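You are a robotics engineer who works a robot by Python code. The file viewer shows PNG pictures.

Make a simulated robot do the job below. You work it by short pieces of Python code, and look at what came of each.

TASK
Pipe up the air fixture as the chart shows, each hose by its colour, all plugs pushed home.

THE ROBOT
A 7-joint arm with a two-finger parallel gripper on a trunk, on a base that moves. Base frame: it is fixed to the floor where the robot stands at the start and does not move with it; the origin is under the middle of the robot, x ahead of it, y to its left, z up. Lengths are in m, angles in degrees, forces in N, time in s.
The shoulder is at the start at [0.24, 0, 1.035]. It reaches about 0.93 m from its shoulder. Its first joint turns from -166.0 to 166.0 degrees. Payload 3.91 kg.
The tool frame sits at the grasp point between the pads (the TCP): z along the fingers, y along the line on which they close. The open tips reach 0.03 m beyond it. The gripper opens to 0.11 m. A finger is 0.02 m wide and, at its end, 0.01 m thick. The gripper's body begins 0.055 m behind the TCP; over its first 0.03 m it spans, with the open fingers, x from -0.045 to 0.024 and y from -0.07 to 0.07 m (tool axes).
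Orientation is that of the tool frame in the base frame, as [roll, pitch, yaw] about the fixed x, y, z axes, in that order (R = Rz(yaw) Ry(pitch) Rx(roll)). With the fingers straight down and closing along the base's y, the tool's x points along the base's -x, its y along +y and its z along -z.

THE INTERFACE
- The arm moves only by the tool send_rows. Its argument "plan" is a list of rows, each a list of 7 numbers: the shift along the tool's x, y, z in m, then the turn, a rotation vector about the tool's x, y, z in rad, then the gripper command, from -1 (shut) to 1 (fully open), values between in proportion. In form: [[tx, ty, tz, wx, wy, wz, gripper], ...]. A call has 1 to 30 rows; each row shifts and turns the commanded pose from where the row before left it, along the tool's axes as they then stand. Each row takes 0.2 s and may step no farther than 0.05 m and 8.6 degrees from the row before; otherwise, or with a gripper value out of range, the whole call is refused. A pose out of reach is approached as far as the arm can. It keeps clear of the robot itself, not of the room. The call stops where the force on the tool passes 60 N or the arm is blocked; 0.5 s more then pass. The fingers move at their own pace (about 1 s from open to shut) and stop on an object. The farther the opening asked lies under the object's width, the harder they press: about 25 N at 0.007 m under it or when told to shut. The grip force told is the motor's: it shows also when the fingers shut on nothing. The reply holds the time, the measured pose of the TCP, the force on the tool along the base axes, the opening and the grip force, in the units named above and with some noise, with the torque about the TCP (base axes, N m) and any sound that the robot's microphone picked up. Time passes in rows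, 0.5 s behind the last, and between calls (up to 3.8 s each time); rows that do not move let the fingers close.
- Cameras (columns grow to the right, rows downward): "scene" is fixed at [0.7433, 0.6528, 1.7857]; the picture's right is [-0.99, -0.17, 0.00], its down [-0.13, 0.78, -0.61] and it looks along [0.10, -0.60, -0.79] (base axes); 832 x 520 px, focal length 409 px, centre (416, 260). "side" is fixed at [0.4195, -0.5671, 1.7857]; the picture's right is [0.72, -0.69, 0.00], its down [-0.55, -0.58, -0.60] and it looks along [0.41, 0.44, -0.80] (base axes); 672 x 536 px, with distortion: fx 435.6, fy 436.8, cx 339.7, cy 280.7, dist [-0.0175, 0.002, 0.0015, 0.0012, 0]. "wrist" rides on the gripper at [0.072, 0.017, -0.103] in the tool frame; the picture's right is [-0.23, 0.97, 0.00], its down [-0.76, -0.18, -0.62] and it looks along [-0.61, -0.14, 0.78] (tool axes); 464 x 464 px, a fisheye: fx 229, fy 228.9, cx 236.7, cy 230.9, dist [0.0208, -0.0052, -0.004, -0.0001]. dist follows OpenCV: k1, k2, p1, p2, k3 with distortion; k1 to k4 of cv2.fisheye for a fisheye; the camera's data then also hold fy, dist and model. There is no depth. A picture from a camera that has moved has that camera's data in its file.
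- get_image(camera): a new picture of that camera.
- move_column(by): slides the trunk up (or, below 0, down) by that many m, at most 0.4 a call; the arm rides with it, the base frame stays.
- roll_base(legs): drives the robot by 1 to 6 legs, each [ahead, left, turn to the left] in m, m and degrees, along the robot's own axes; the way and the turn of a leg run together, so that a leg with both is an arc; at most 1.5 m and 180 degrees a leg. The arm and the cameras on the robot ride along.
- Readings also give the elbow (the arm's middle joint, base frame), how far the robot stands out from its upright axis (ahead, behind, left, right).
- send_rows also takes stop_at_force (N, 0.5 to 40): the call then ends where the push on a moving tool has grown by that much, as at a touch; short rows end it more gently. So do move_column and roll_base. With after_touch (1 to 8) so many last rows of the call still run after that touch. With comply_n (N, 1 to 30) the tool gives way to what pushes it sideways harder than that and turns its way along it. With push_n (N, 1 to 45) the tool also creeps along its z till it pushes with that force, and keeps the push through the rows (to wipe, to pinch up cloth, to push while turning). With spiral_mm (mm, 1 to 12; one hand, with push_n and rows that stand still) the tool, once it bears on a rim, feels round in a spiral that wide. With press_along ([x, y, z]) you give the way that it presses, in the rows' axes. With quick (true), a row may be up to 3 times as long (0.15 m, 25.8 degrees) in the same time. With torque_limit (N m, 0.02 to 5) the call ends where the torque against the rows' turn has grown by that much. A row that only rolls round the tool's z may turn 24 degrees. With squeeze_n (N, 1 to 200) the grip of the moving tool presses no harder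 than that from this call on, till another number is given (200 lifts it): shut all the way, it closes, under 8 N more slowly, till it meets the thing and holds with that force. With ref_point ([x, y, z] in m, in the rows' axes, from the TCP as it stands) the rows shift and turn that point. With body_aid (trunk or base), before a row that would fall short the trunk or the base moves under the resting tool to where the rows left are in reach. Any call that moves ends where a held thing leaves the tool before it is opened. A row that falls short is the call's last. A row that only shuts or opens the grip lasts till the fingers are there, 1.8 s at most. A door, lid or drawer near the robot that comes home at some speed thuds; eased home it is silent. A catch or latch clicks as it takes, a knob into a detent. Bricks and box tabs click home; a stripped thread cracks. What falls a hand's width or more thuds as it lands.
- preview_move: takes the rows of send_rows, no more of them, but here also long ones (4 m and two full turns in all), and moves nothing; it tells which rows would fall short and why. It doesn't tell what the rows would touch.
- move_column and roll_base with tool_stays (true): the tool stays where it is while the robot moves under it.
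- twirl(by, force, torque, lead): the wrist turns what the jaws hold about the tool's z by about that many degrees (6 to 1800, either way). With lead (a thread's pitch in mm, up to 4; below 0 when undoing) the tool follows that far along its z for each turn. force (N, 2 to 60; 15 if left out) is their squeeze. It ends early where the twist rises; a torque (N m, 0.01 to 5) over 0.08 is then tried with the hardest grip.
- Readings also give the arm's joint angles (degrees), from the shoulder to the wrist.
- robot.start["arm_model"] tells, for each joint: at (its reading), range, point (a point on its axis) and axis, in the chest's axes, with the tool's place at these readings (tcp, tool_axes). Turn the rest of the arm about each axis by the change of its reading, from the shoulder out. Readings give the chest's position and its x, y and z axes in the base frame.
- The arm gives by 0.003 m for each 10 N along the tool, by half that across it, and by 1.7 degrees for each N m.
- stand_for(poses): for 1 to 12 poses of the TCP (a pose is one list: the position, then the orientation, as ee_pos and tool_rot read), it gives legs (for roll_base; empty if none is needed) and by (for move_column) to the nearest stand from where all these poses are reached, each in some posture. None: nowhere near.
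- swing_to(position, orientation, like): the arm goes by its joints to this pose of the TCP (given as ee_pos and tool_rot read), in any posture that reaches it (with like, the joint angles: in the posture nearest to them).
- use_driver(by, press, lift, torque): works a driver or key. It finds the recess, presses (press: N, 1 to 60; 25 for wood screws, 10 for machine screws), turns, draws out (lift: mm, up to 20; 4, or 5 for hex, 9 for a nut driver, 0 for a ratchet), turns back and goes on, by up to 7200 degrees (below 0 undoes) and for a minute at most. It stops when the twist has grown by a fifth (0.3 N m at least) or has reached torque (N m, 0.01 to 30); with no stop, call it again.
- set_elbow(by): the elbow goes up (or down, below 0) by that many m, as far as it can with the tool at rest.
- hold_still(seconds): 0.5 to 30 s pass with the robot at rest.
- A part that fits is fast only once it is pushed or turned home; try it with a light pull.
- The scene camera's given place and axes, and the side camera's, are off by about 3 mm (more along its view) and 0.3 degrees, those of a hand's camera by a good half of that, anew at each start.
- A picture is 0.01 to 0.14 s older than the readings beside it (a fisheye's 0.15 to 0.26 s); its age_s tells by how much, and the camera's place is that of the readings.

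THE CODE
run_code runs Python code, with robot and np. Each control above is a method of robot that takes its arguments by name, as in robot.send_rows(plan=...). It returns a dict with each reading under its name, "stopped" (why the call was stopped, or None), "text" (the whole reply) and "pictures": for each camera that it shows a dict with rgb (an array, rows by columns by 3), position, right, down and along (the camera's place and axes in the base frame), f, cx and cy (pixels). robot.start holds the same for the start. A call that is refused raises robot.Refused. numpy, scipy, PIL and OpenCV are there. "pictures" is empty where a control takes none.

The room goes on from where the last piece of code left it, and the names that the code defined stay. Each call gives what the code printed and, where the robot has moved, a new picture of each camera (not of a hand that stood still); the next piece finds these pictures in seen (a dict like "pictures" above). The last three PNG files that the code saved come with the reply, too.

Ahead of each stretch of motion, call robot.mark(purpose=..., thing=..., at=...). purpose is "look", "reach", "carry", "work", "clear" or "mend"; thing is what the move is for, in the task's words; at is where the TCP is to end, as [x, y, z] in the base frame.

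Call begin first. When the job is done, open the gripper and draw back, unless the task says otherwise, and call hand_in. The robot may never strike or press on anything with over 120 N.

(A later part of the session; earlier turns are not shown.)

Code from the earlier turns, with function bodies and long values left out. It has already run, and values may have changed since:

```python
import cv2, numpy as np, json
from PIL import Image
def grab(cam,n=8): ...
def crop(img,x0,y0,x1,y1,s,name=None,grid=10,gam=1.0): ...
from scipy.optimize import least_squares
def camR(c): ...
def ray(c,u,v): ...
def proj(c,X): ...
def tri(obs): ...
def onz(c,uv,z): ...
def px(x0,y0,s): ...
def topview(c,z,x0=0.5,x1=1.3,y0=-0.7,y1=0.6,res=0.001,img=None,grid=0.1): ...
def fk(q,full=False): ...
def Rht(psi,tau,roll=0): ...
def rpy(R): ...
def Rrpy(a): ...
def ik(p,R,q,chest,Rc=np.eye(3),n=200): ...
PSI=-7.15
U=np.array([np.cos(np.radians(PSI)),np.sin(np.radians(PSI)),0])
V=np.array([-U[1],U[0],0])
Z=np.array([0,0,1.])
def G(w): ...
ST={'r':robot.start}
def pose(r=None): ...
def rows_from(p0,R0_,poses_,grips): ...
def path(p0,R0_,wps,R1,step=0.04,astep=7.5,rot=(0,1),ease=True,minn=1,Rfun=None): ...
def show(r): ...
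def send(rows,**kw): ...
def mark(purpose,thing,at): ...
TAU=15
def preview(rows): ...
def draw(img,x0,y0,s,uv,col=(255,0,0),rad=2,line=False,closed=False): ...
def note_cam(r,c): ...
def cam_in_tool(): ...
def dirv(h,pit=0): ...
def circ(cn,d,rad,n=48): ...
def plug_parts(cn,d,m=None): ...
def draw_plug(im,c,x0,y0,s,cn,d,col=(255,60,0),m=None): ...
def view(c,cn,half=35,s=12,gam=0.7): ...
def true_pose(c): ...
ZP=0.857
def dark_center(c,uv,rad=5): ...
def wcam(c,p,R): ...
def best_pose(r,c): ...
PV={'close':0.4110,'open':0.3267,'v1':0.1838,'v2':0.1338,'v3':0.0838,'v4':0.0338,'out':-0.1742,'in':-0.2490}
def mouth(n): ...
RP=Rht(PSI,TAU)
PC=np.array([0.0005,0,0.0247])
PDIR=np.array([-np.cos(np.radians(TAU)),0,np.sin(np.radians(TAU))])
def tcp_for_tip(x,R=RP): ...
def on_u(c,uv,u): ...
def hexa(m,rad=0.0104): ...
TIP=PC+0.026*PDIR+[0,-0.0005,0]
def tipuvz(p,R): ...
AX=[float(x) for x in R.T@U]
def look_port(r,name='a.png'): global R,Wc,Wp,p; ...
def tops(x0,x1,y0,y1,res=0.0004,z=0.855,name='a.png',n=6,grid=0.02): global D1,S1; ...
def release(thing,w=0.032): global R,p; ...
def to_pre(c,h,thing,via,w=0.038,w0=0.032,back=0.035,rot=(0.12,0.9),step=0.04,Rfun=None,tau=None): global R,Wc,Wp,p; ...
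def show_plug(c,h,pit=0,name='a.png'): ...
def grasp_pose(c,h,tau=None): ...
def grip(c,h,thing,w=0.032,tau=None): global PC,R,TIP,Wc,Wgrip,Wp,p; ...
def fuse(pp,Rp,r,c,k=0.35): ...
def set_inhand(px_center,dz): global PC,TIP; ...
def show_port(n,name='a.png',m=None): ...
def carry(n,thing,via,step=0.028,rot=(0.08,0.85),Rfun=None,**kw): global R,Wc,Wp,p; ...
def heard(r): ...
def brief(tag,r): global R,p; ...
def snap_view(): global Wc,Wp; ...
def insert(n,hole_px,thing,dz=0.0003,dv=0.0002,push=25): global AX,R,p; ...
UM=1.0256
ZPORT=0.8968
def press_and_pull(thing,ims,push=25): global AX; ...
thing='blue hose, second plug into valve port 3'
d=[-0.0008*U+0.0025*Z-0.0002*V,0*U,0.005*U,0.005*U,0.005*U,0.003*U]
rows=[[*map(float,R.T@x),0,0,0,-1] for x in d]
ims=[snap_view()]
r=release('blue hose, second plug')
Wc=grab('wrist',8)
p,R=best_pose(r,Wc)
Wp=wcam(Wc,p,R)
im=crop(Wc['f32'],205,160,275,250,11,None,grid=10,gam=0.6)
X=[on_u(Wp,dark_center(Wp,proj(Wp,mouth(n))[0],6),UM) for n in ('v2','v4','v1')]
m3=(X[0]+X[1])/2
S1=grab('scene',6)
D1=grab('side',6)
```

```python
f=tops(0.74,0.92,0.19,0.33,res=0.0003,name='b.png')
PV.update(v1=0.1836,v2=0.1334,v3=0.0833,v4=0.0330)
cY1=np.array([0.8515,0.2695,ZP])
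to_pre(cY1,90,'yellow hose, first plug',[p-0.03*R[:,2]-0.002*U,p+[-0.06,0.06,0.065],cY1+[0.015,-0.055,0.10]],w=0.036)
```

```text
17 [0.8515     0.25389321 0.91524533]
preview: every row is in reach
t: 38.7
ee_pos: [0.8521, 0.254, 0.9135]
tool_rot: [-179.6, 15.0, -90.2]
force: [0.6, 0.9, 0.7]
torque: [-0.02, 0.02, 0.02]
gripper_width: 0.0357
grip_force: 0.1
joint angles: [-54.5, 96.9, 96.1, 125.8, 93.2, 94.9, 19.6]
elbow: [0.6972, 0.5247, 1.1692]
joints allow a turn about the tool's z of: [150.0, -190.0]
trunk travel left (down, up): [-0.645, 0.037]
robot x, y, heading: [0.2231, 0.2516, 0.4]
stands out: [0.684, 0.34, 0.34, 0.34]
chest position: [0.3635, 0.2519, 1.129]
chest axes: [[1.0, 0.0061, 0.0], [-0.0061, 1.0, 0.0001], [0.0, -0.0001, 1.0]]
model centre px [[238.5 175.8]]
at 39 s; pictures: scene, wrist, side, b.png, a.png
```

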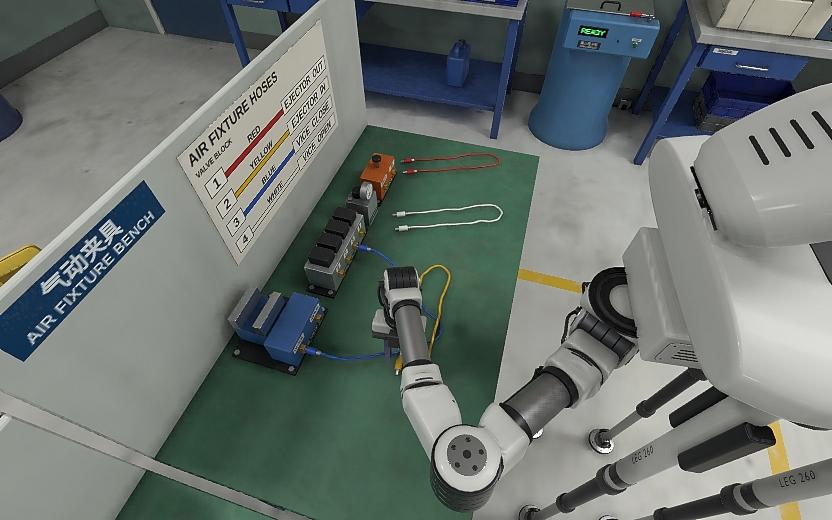

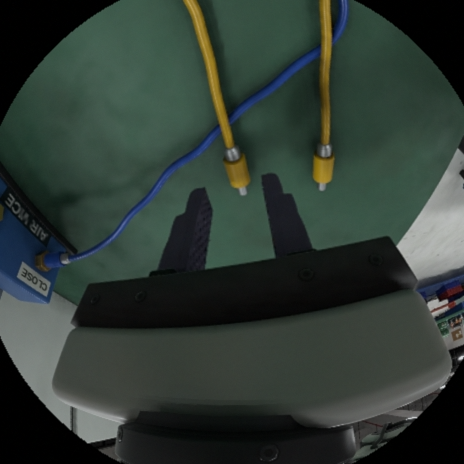

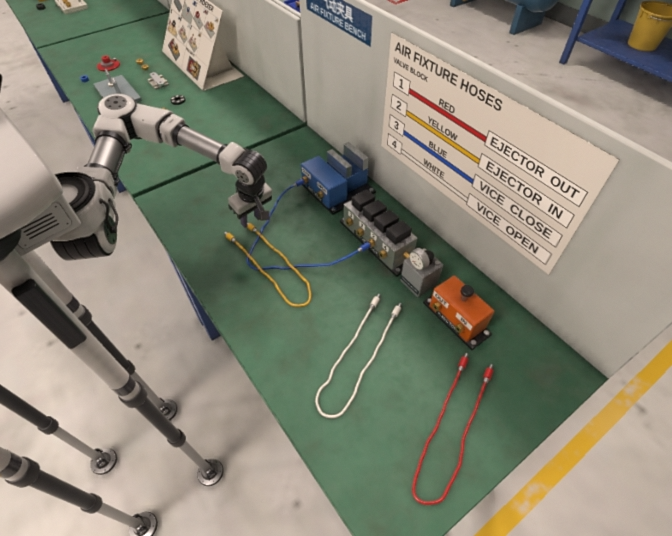

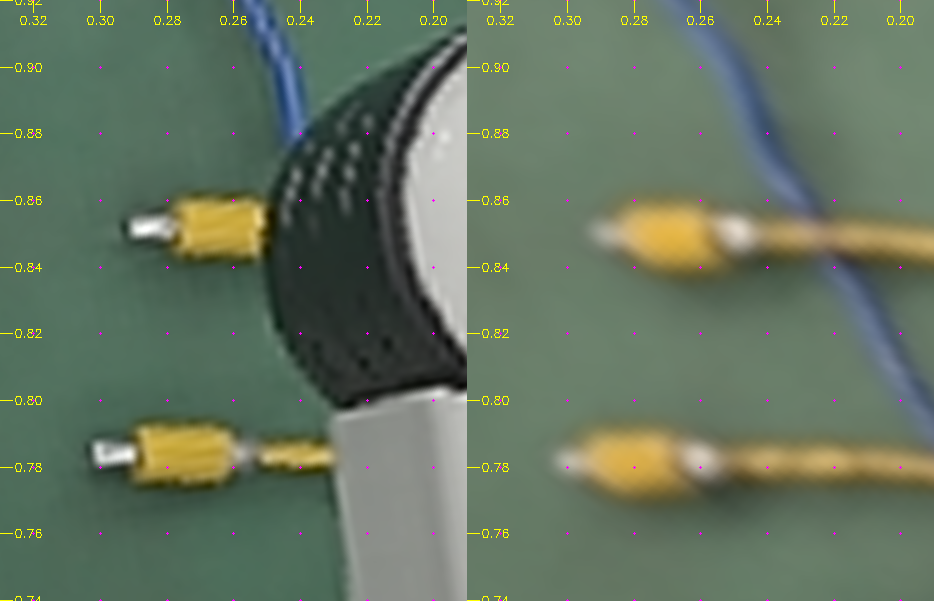

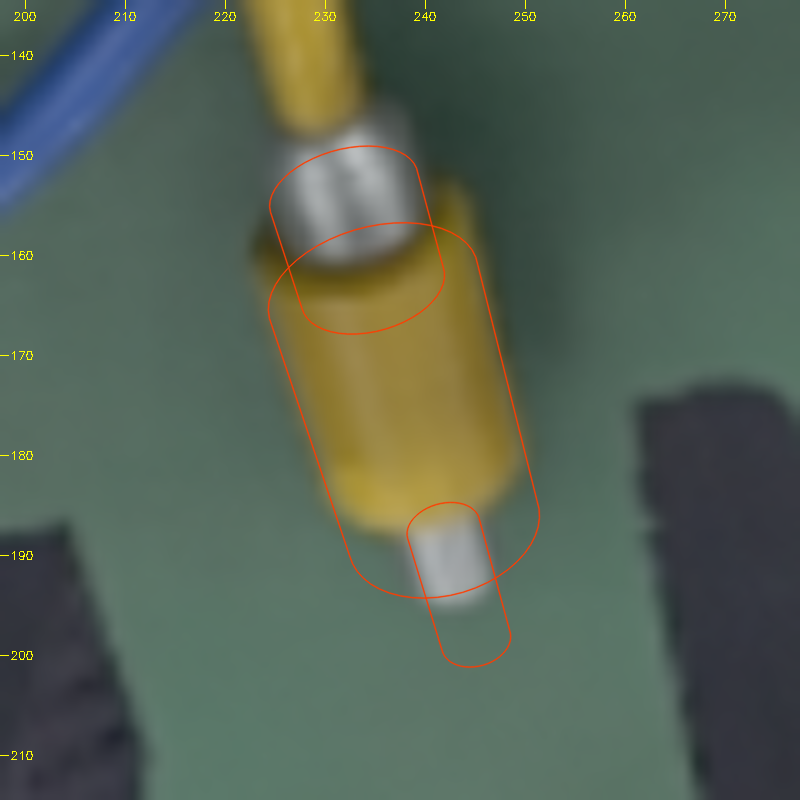

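```python
Image.fromarray(crop(Wc['f32'],20,235,90,295,12,None,grid=0,gam=0.55)[::-1,::-1]).save('b.png')
g,Rg=grasp_pose(cY1,90); p,R=fuse(g-0.035*Rg[:,2],Rg,ST['r'],Wc,k=0.6); Wp=wcam(Wc,p,R)
cY1=onz(Wp,(236.8,170.0),ZP+0.0003); print(cY1)
def grip(c,h,thing,w=0.032,tau=None):
    global p,R,Wc,Wp,Wgrip,PC,TIP
    g,Rg=grasp_pose(c,h,tau)
    ps=path(p,R,[g],Rg,step=0.013,ease=True); rows=rows_from(p,R,ps,[G(w)]*len(ps))+[[0,0,0,0,0,0,-1]]
    if not preview(rows): return
    mark('reach',thing,g); r=send(rows)
    Wc=grab('wrist',5); p,R=fuse(g,Rg,r,Wc); Wp=wcam(Wc,p,R); Wgrip=Wp
    dz=(p[2]-c[2])/np.cos(np.radians(TAU)); print('dz',round(dz,4))
    PC=np.array([0.0003,0,dz]); TIP=PC+0.026*PDIR+[0,-0.0005,0]
    im,x0,y0,s=view(Wp,p+R@PC,half=40,s=10,gam=0.6); draw_plug(im,Wp,x0,y0,s,p+R@PC,R@PDIR); Image.fromarray(im).save('a.png'); print('model centre px',proj(Wp,p+R@PC).round(1))
grip(np.array([cY1[0],cY1[1],ZP]),90,'yellow hose, first plug',w=0.03)
```

```text
measured - predicted mm [ 0.7 -0.2 -1.4]
[0.85101962 0.26392009 0.8573    ]
preview: every row is in reach
t: 40.6
ee_pos: [0.8512, 0.2585, 0.8823]
tool_rot: [179.9, 14.9, -89.8]
force: [-0.6, 0.4, 1.2]
torque: [0.02, 0.0, 0.01]
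gripper_width: 0.0144
grip_force: 24.9
joint angles: [-54.2, 94.7, 100.5, 125.1, 97.0, 92.8, 19.1]
elbow: [0.6976, 0.5256, 1.1521]
joints allow a turn about the tool's z of: [150.0, -190.0]
trunk travel left (down, up): [-0.65, 0.032]
robot x, y, heading: [0.2231, 0.2516, 0.5]
stands out: [0.684, 0.34, 0.34, 0.34]
chest position: [0.3635, 0.252, 1.129]
chest axes: [[1.0, 0.0061, 0.0], [-0.0061, 1.0, 0.0], [0.0, 0.0, 1.0]]
measured - predicted mm [0.1 0.6 0.3]
dz 0.0254
model centre px [[236.8 196.7]]
at 41 s; pictures: scene, wrist, side, b.png, a.png
```

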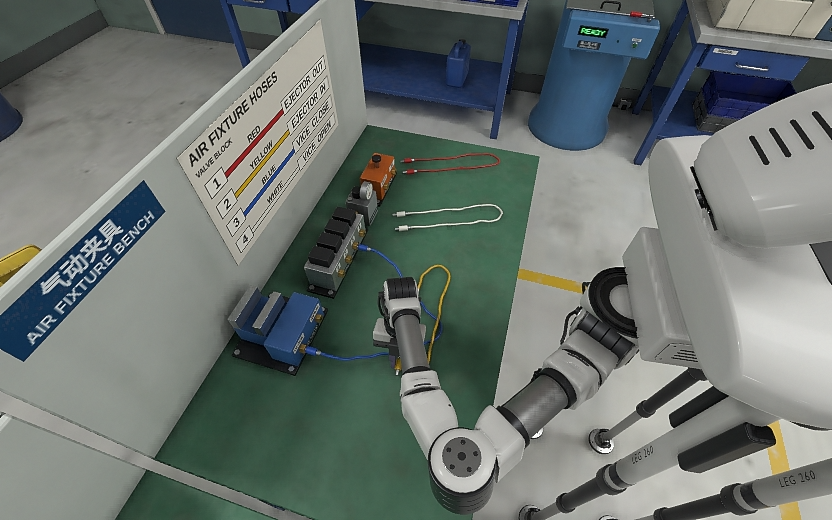

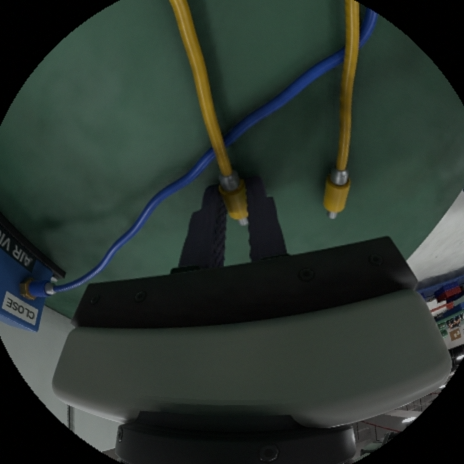

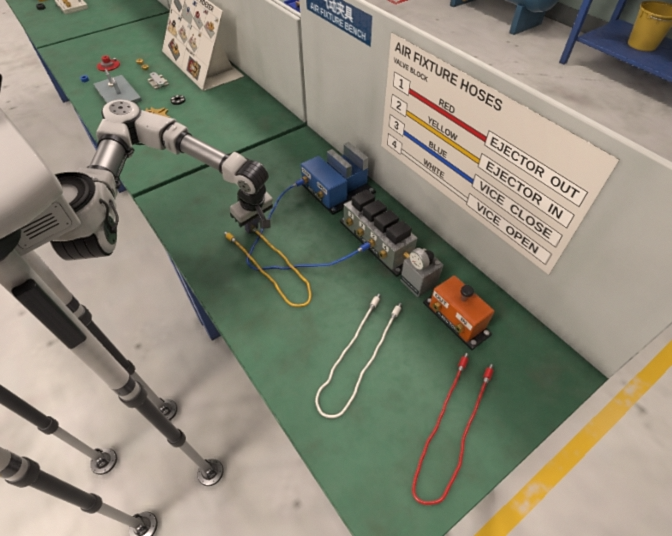

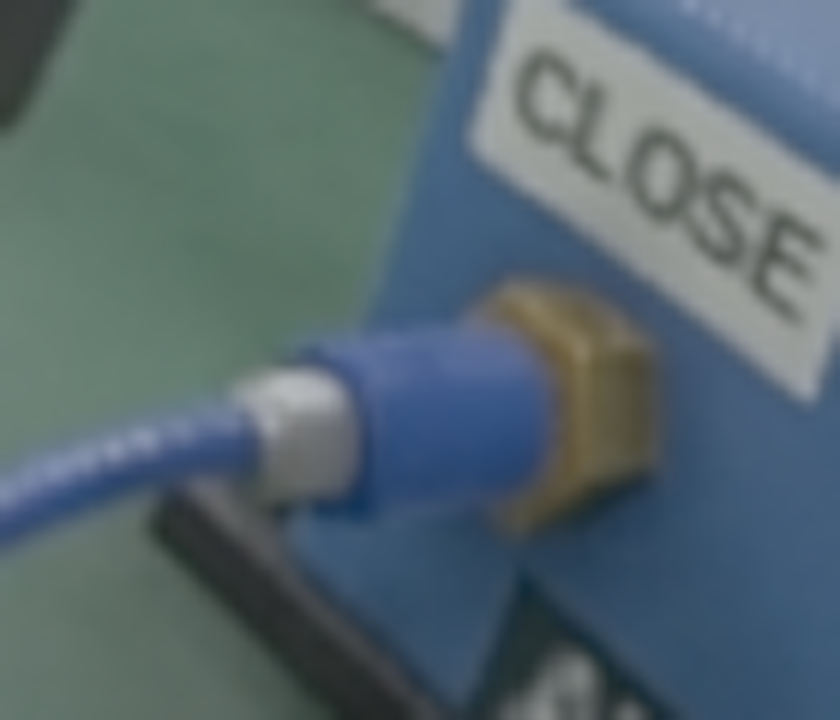

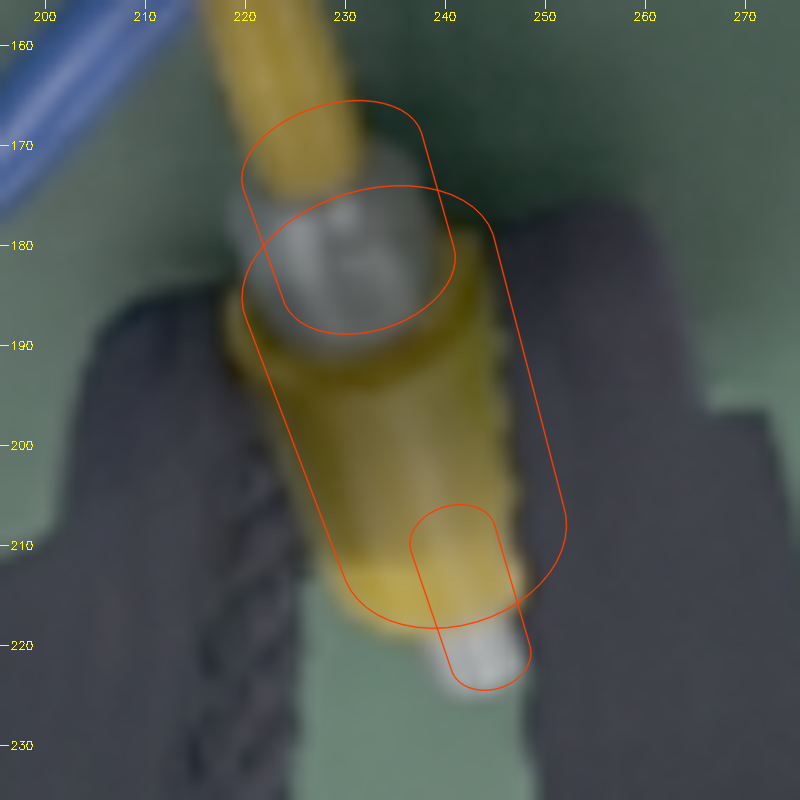

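```python
def landmarks(pc,tau):
    d=np.array([-np.cos(np.radians(tau)),0,np.sin(np.radians(tau))]); up=np.array([-np.sin(np.radians(tau)),0,-np.cos(np.radians(tau))])
    L=[(-0.0215,0.0035),(-0.0125,0.0054),(0.0125,0.0075),(0.026,0.003)]
    return proj(wcam(Wc,np.zeros(3),np.eye(3)),[pc+a*d+b*up for a,b in L])[:,1]
REF=np.array([171.6,187.8,217.4,224.6])-landmarks(np.array([0.0005,0,0.0250]),15)
def fit_inhand(rows4,dz,on_front=True):
    """rows of hose/ferrule, ferrule/body, body front, tip end -> place and pitch of the plug in the fingers"""
    global PC,PDIR,TIP,RP
    up=np.array([-np.sin(np.radians(TAU)),0,-np.cos(np.radians(TAU))]); fw=np.array([-np.cos(np.radians(TAU)),0,np.sin(np.radians(TAU))])
    pc=lambda x:np.array([0,0,dz])+x[0]*fw+up*0.0115*abs(np.sin(np.radians(x[1])))
    s=least_squares(lambda x:landmarks(pc(x),TAU+x[1])+REF-np.array(rows4),[0,0.5],x_scale=[0.001,1])
    PC=pc(s.x); t=TAU+s.x[1]; PDIR=np.array([-np.cos(np.radians(t)),0,np.sin(np.radians(t))]); TIP=PC+0.026*PDIR+[0,-0.0005,0]; RP=Rht(PSI,t)
    print('PC',PC.round(4),'nose-down',s.x[1].round(1),'res',s.fun.round(2))
fit_inhand([175.0,190.8,219.3,225.3],0.0254)
thing='yellow hose, first plug to EJECTOR IN'
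R1=Rht(36,TAU+2); goal=np.array([0.925,0.07,0.945])-R1@PC
ps=path(p,R,[p+[0.003,-0.002,0.03],np.array([0.895,0.19,0.96]),goal],R1,step=0.03,astep=6.5,rot=(0.08,1.0))
rows=rows_from(p,R,ps,[-1]*len(ps)); print(len(rows))
if preview(rows):
    mark('carry',thing,goal); r=send(rows)
    Dm=grab('side',2); Image.fromarray(Dm['rgb']).save('a.png')
    if r['stopped'] is None:
        mark('carry',thing,goal+[0,-0.2,0]); r=robot.roll_base(legs=[[0.0,-0.2,0.0]]); show(r)
```

```text
PC [-0.0014  0.      0.0254] nose-down 1.8 res [ 0.07  0.02 -0.27  0.16]
11
preview: every row is in reach
t: 43.3
ee_pos: [0.9178, 0.0658, 0.9693]
tool_rot: [-179.9, 16.8, -144.1]
force: [0.1, 0.4, 0.2]
torque: [0.03, -0.04, -0.03]
gripper_width: 0.0144
grip_force: 24.7
joint angles: [-26.7, 101.4, 92.2, 111.3, 94.9, 92.1, 60.0]
elbow: [0.792, 0.383, 1.1944]
joints allow a turn about the tool's z of: [110.0, -230.0]
trunk travel left (down, up): [-0.65, 0.032]
robot x, y, heading: [0.2231, 0.2516, 0.5]
stands out: [0.731, 0.34, 0.34, 0.34]
chest position: [0.3635, 0.252, 1.129]
chest axes: [[1.0, 0.0062, 0.0], [-0.0062, 1.0, 0.0], [0.0, 0.0, 1.0]]
t: 45.5
ee_pos: [0.9188, -0.1347, 0.9698]
tool_rot: [-180.0, 16.9, -144.1]
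force: [0.6, 0.0, -0.1]
torque: [0.03, -0.02, -0.04]
gripper_width: 0.0144
grip_force: 25.2
joint angles: [-26.7, 101.4, 92.3, 111.2, 94.9, 92.2, 60.1]
elbow: [0.7948, 0.1833, 1.1975]
trunk travel left (down, up): [-0.643, 0.039]
robot x, y, heading: [0.2223, 0.0533, 0.1]
stands out: [0.732, 0.34, 0.34, 0.34]
chest position: [0.3646, 0.0534, 1.1287]
chest axes: [[1.0, 0.0049, 0.0], [-0.0049, 1.0, -0.0006], [0.0, 0.0006, 1.0]]
at 46 s; pictures: scene, wrist, side, a.png
```

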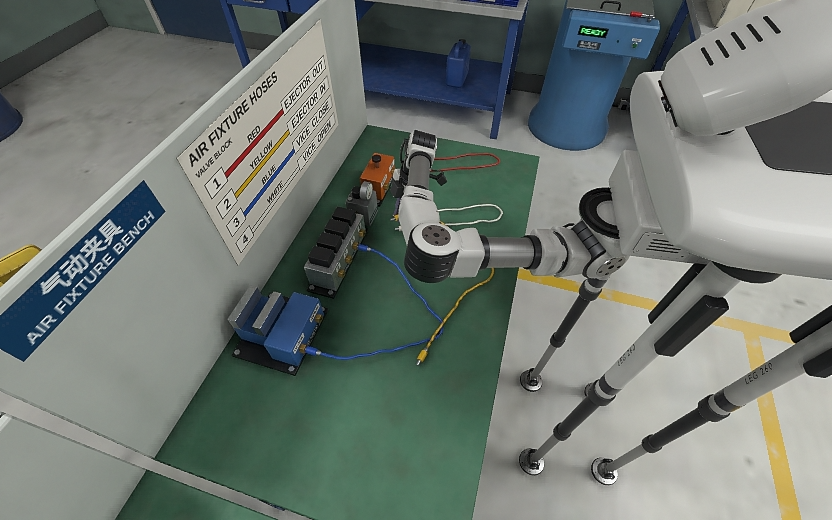

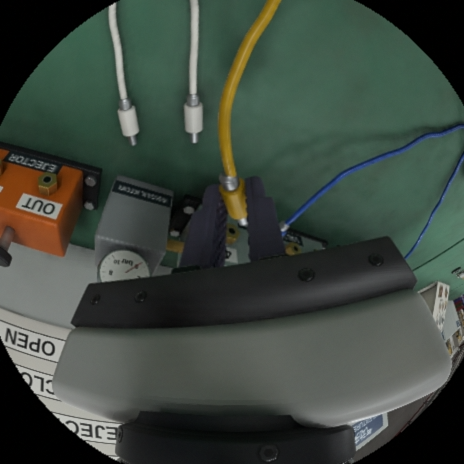

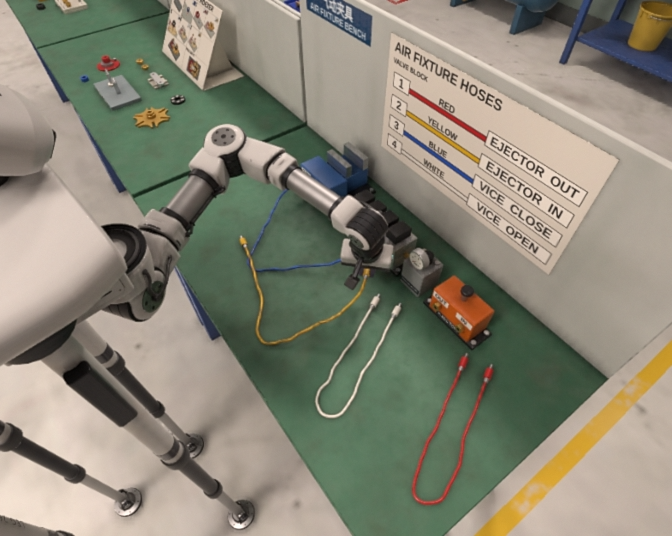

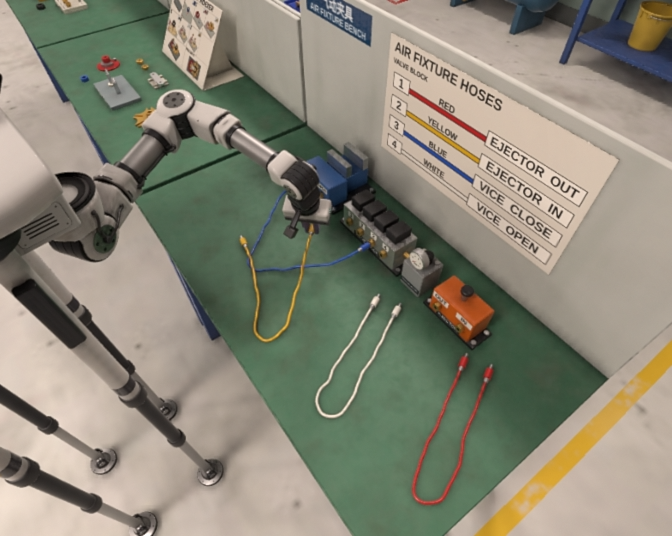

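```python
Wc=grab('wrist',2); p,R=best_pose(ST['r'],Wc)
carry('in',thing,lambda g:[np.array([0.90,-0.25,0.968]),g-0.05*U+0.022*V+0.016*Z,g-0.022*U+0.002*V+0.001*Z],rot=(0.0,0.75))
```

```text
11 [ 0.93584635 -0.36280364  0.921782  ]
preview: every row is in reach
t: 48.1
ee_pos: [0.9345, -0.3637, 0.9203]
tool_rot: [-179.9, 16.8, 173.0]
force: [-0.4, 0.5, -0.3]
torque: [0.02, -0.03, -0.03]
gripper_width: 0.0144
grip_force: 24.6
joint angles: [3.4, 95.4, 97.7, 84.3, 100.6, 80.2, 97.8]
elbow: [0.8218, -0.0033, 1.1608]
joints allow a turn about the tool's z of: [70.0, -300.0]
trunk travel left (down, up): [-0.65, 0.032]
robot x, y, heading: [0.2223, 0.0529, 0.1]
stands out: [0.737, 0.34, 0.34, 0.475]
chest position: [0.3649, 0.0516, 1.1288]
chest axes: [[1.0, 0.0047, 0.0], [-0.0047, 1.0, -0.0001], [0.0, 0.0001, 1.0]]
measured - predicted mm [-1.1 -0.6 -1.6]
mouth px [[242.5 235.6]] tip [-0.0176 -0.2442  0.8973]
at 49 s; pictures: scene, wrist, side, a.png
```

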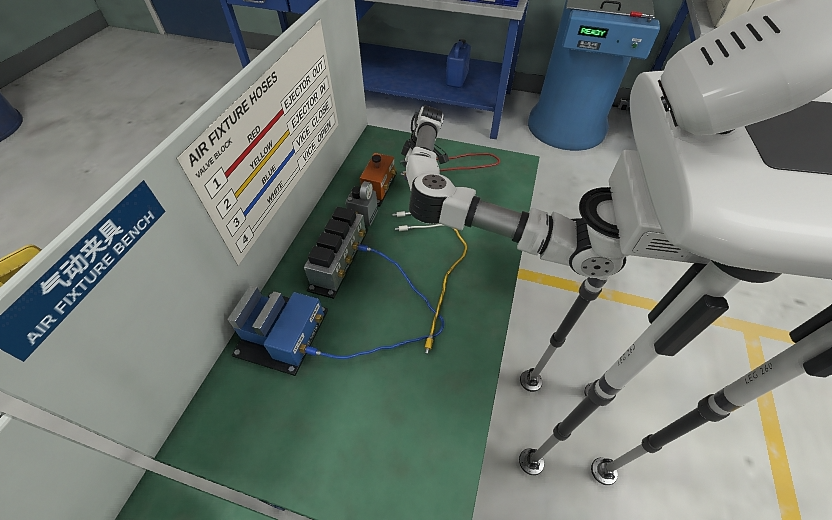

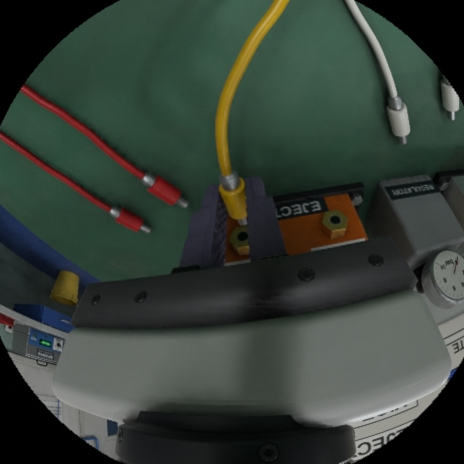

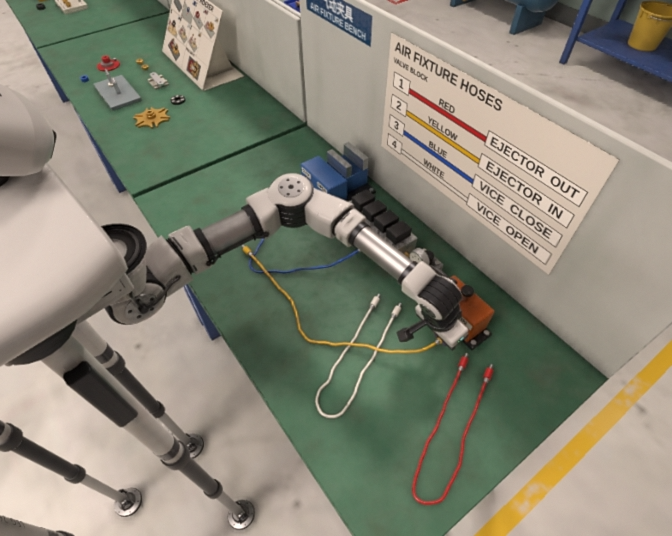

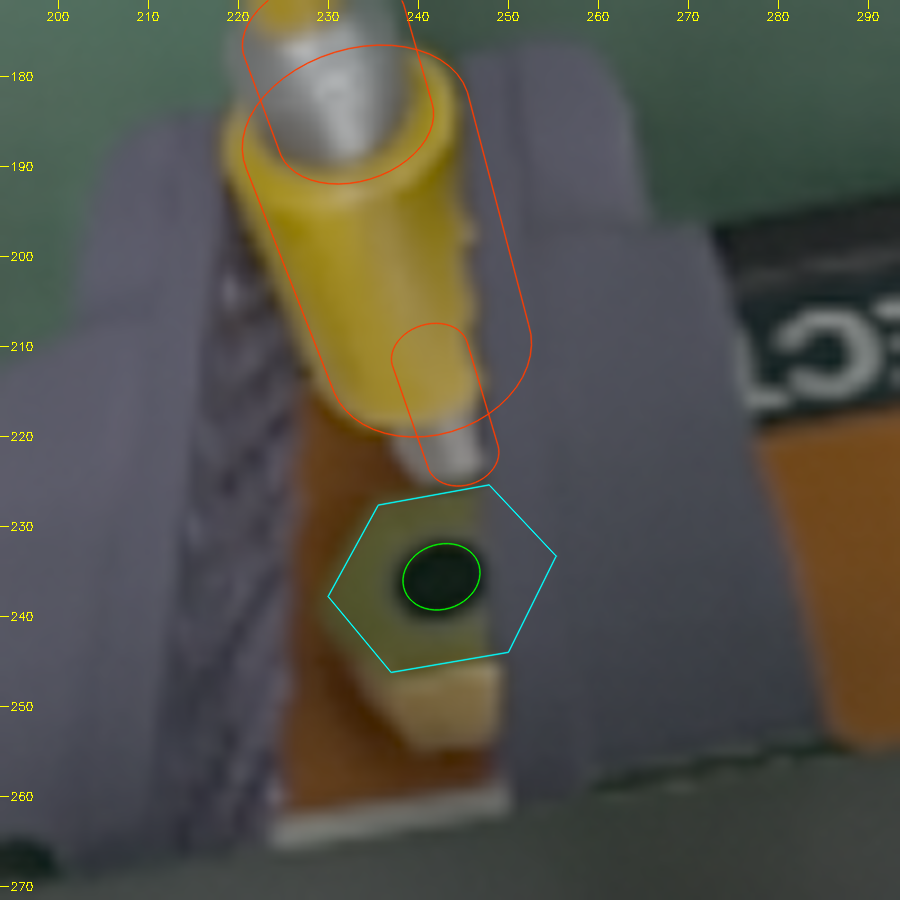

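```python
def slide(n,hole_px,thing,dv=0.0002):
    global p,R
    m=on_u(Wp,hole_px,UM); print('mouth seen v,z',round(m@V,4),round(m[2],4)); m[2]=0.65*m[2]+0.35*ZPORT; m=m+dv*V
    dv0=(p+R@TIP-m)@V
    tg=[m-0.011*U+0.25*dv0*V,m-0.005*U,m,m+0.005*U,m+0.010*U,m+0.015*U,m+0.018*U]
    ps=[(tcp_for_tip(x,RP),RP) for x in tg]; rows=rows_from(p,R,ps,[-1]*len(ps))
    mark('work',thing,tcp_for_tip(m+0.013*U,RP))
    r=robot.send_rows(plan=rows,stop_at_force=10); brief('slide',r); return [snap_view()]
def tcp_for_tip(x,R=None): return np.array(x)-(RP if R is None else R)@TIP
print('goal used',tcp_for_tip(mouth('in')-0.018*U+0.005*V), p)
h=dark_center(Wp,(242.3,236),6); ho=dark_center(Wp,proj(Wp,mouth('out'))[0],6); print(h,ho)
for u in (1.0246,1.0256,1.0266): A=on_u(Wp,h,u);B=on_u(Wp,ho,u); print(u,round(A@V,4),round(A[2],4),round((B-A)@V,4),round(B[2],4))
thing='yellow hose, first plug into EJECTOR IN'
ims=slide('in',h,thing)
if tipuvz(p,R)[0]>0.006:
    AX=[float(x) for x in RP.T@U]
    r=robot.send_rows(plan=[[0,0,0,0,0,0,-1]]*6,push_n=25,press_along=AX); brief('press',r); ims.append(snap_view())
    if heard(r):
        mark('work',thing+': light pull',p)
        r=robot.send_rows(plan=[[0,0,0,0,0,0,-1]]*5,push_n=1,press_along=AX); brief('ease',r); ims.append(snap_view())
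Image.fromarray(np.concatenate(ims,1)).save('a.png')
```

```text
goal used [ 0.93509739 -0.36270968  0.92072472] [ 0.9354748  -0.36300471  0.92121884]
(np.float64(242.43754505687286), np.float64(235.9919346520166)) (np.float64(335.00824907710773), np.float64(219.42193416960825))
1.0246 -0.249 0.8979 0.0756 0.898
1.0256 -0.2491 0.8972 0.0761 0.8973
1.0266 -0.2493 0.8965 0.0766 0.8967
mouth seen v,z -0.2491 0.8972
slide tip [ 0.0118 -0.2495  0.8985] F uvz [ 2.2  0.6 -0.7] rot [-179.9, 17.1, 173.1] w 0.0144 [] stopped in row 7: the force on the tool changed by as much as was asked; the commanded pose now lies on the row's line, as far along as the tool got
press tip [ 0.0159 -0.2501  0.8971] F uvz [-23.5   5.9   0.6] rot [179.6, 15.5, 172.9] w 0.0145 ['heard: snap'] None
ease tip [ 0.015  -0.2489  0.8961] F uvz [-1.8  0.5 -3.4] rot [179.9, 16.6, 173.1] w 0.0144 [] None
at 53 s; pictures: scene, wrist, side, a.png
```

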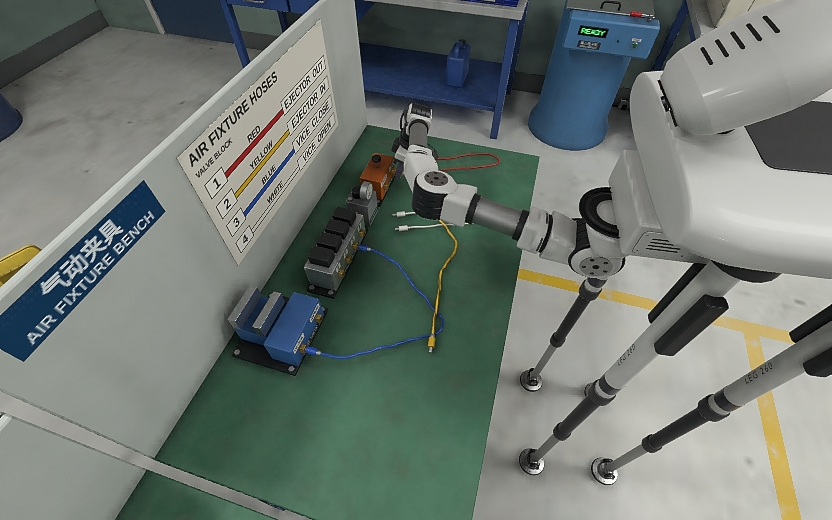

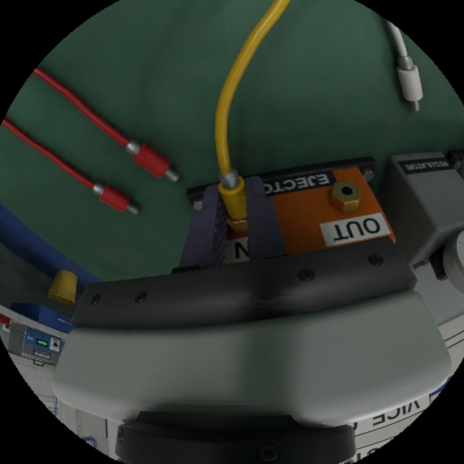

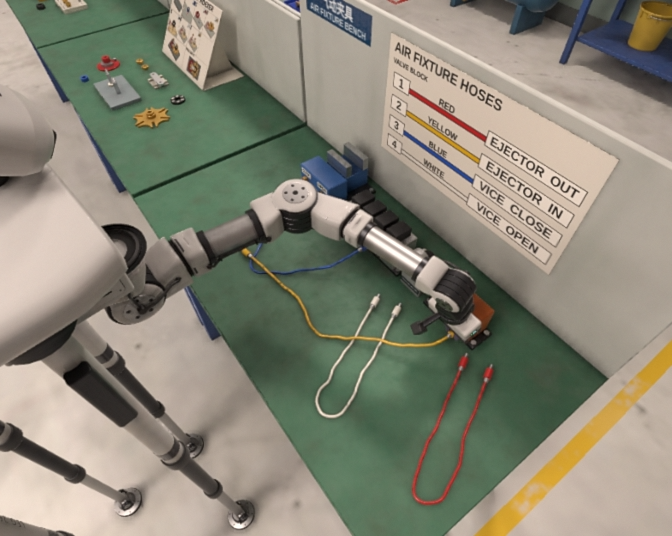

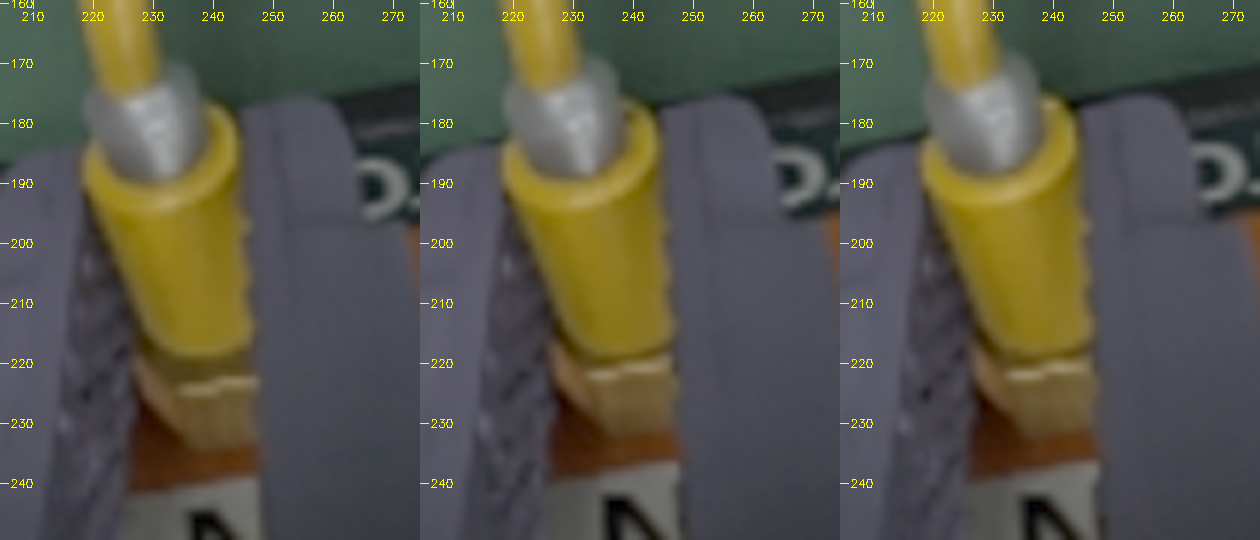

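```python
ims=[]
mark('work',thing+': light pull',p)
r=robot.send_rows(plan=[[0,0,0,0,0,0,-1]]*5,push_n=6,press_along=[-x for x in AX]); brief('pull',r); print(r.get('mean force')); ims.append(snap_view())
mark('work',thing,p)
r=robot.send_rows(plan=[[0,0,0,0,0,0,-1]]*5,push_n=8,press_along=AX); brief('press 8',r); print(r.get('mean force')); ims.append(snap_view())
Image.fromarray(np.concatenate(ims,1)).save('a.png')
```

```text
pull tip [ 0.015  -0.249   0.8963] F uvz [ 6.  -2.3 -3.4] rot [-179.7, 17.3, 173.0] w 0.0144 [] None
[5.72, -2.13, -3.27]
press 8 tip [ 0.0151 -0.2489  0.896 ] F uvz [-7.8  1.8 -2.7] rot [179.9, 16.2, 173.0] w 0.0144 [] None
[-7.0, 2.91, -2.53]
at 56 s; pictures: scene, wrist, side, a.png
```

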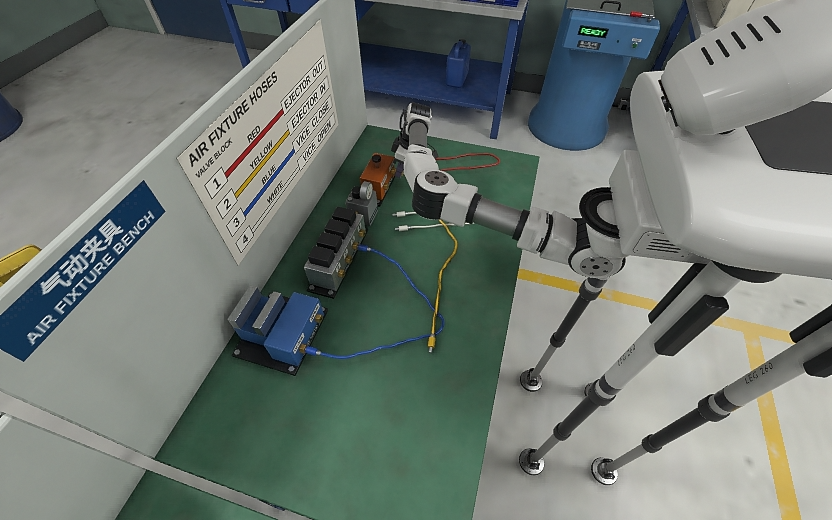

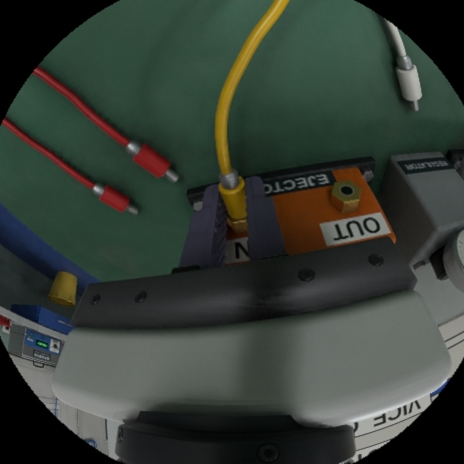

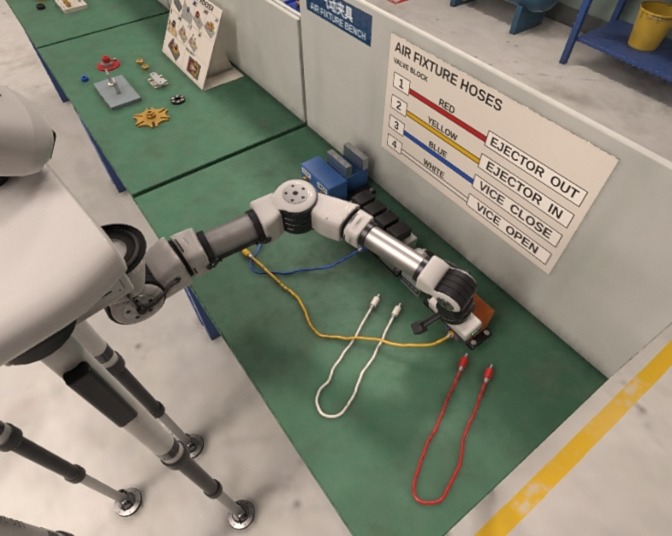

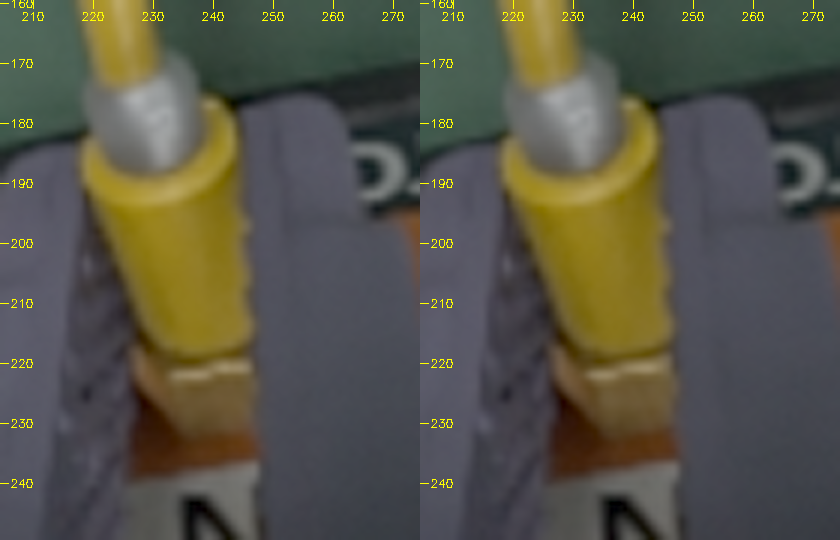

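```python
f=tops(0.70,0.86,0.10,0.27,res=0.0003,name='a.png')
Image.fromarray(topview(S1,0.853,0.55,1.15,-0.62,0.45)).save('b.png')
```

```text
at 56 s; pictures: a.png, b.png
```

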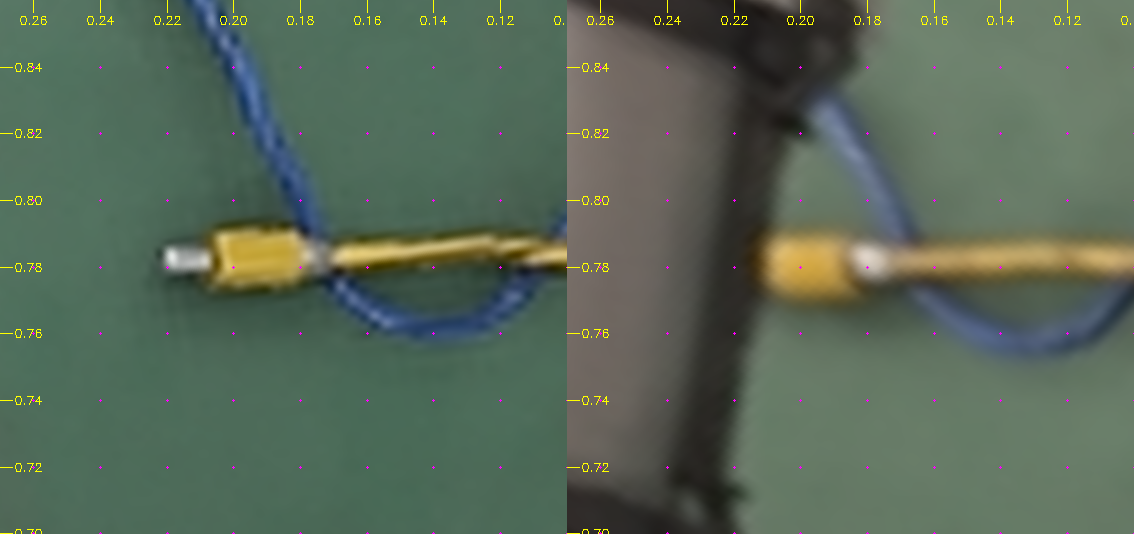

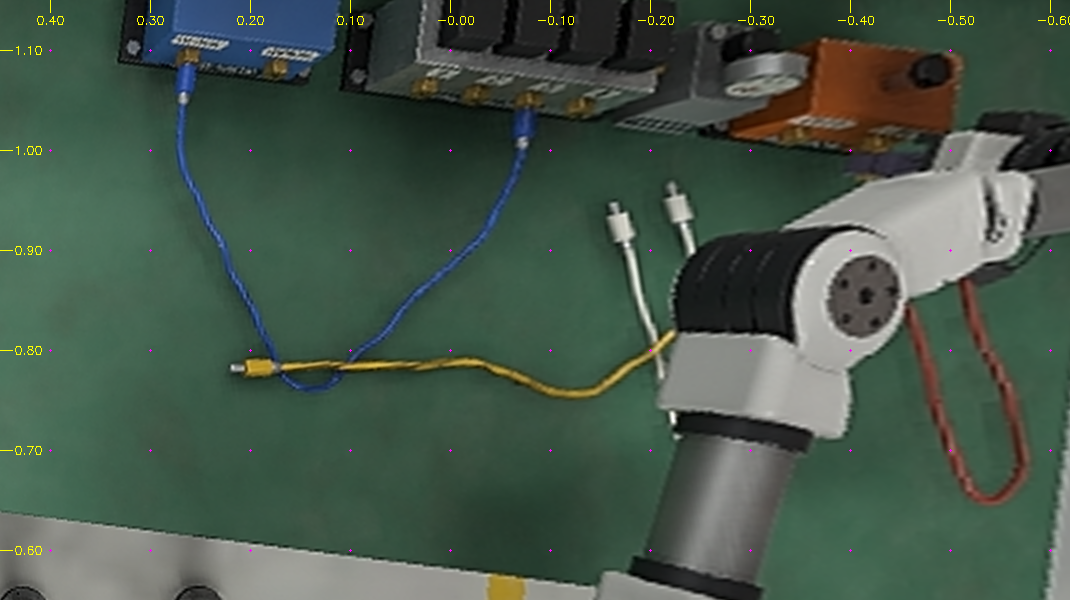

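```python
def release(thing,w=0.032,d=0.001):
    global p,R
    mark('clear',thing,p+d*U)
    t=R.T@(d*U)
    r=robot.send_rows(plan=[[*map(float,t),0,0,0,G(w)],[0,0,0,0,0,0,G(w)]]); brief('released',r)
    c=grab('wrist',4); crop(c['f32'],205,160,275,250,6,'b.png',grid=10,gam=0.6); p,R=best_pose(r,c); return r
def to_pre(c,h,thing,via,w=0.038,w0=0.032,back=0.035,rot=(0.12,0.9),step=0.042,Rfun=None,tau=None,off=np.zeros(3),pit=0):
    global p,R,Wc,Wp
    g,Rg=grasp_pose(c,h,tau); pre=g-back*Rg[:,2]+off
    ps=path(p,R,list(via)+[pre],Rg,rot=rot,step=step,Rfun=Rfun); n=len(ps)
    rows=rows_from(p,R,ps,[G(w0)]*3+[G(w)]*(n-3)); print(n,pre)
    if preview(rows):
        mark('reach',thing,g); r=send(rows)
        Wc=grab('wrist',5); p,R=fuse(pre,Rg,r,Wc,k=0.6); Wp=wcam(Wc,p,R)
        show_plug(c,h,pit)
r=release('yellow hose, first plug',d=-0.001)
cY2=np.array([0.7825,0.194,0.8586])
if r['gripper_width']>0.028:
    to_pre(cY2,91,'yellow hose, second plug',[p-0.03*R[:,2]-0.002*U,p+[-0.05,0.07,0.07],cY2+[0.02,-0.06,0.12]],w=0.028,tau=7,off=np.array([0,0.006,0]),pit=-8)
```

```text
released tip [ 0.0181 -0.2494  0.8981] F uvz [-0.1 -0.   0.2] rot [179.8, 16.7, 172.9] w 0.0316 [] None
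19 [0.78262825 0.1926524  0.91845053]
preview: every row is in reach
t: 61.0
ee_pos: [0.7835, 0.1937, 0.9155]
tool_rot: [179.9, 6.8, -89.1]
force: [-0.9, 0.6, -0.1]
torque: [0.02, 0.0, -0.01]
gripper_width: 0.0275
grip_force: 0.0
joint angles: [-86.7, 97.2, 96.0, 134.9, 93.5, 85.7, 41.1]
elbow: [0.5188, 0.4064, 1.1772]
joints allow a turn about the tool's z of: [130.0, -210.0]
trunk travel left (down, up): [-0.65, 0.032]
robot x, y, heading: [0.2223, 0.0529, 0.1]
stands out: [0.617, 0.34, 0.427, 0.34]
chest position: [0.3655, 0.0524, 1.136]
chest axes: [[1.0, 0.0047, 0.0001], [-0.0047, 1.0, 0.0], [-0.0001, 0.0, 1.0]]
measured - predicted mm [ 0.7  0.5 -2.9]
model centre px [[235.7 169. ]]
at 61 s; pictures: scene, wrist, side, b.png, a.png
```

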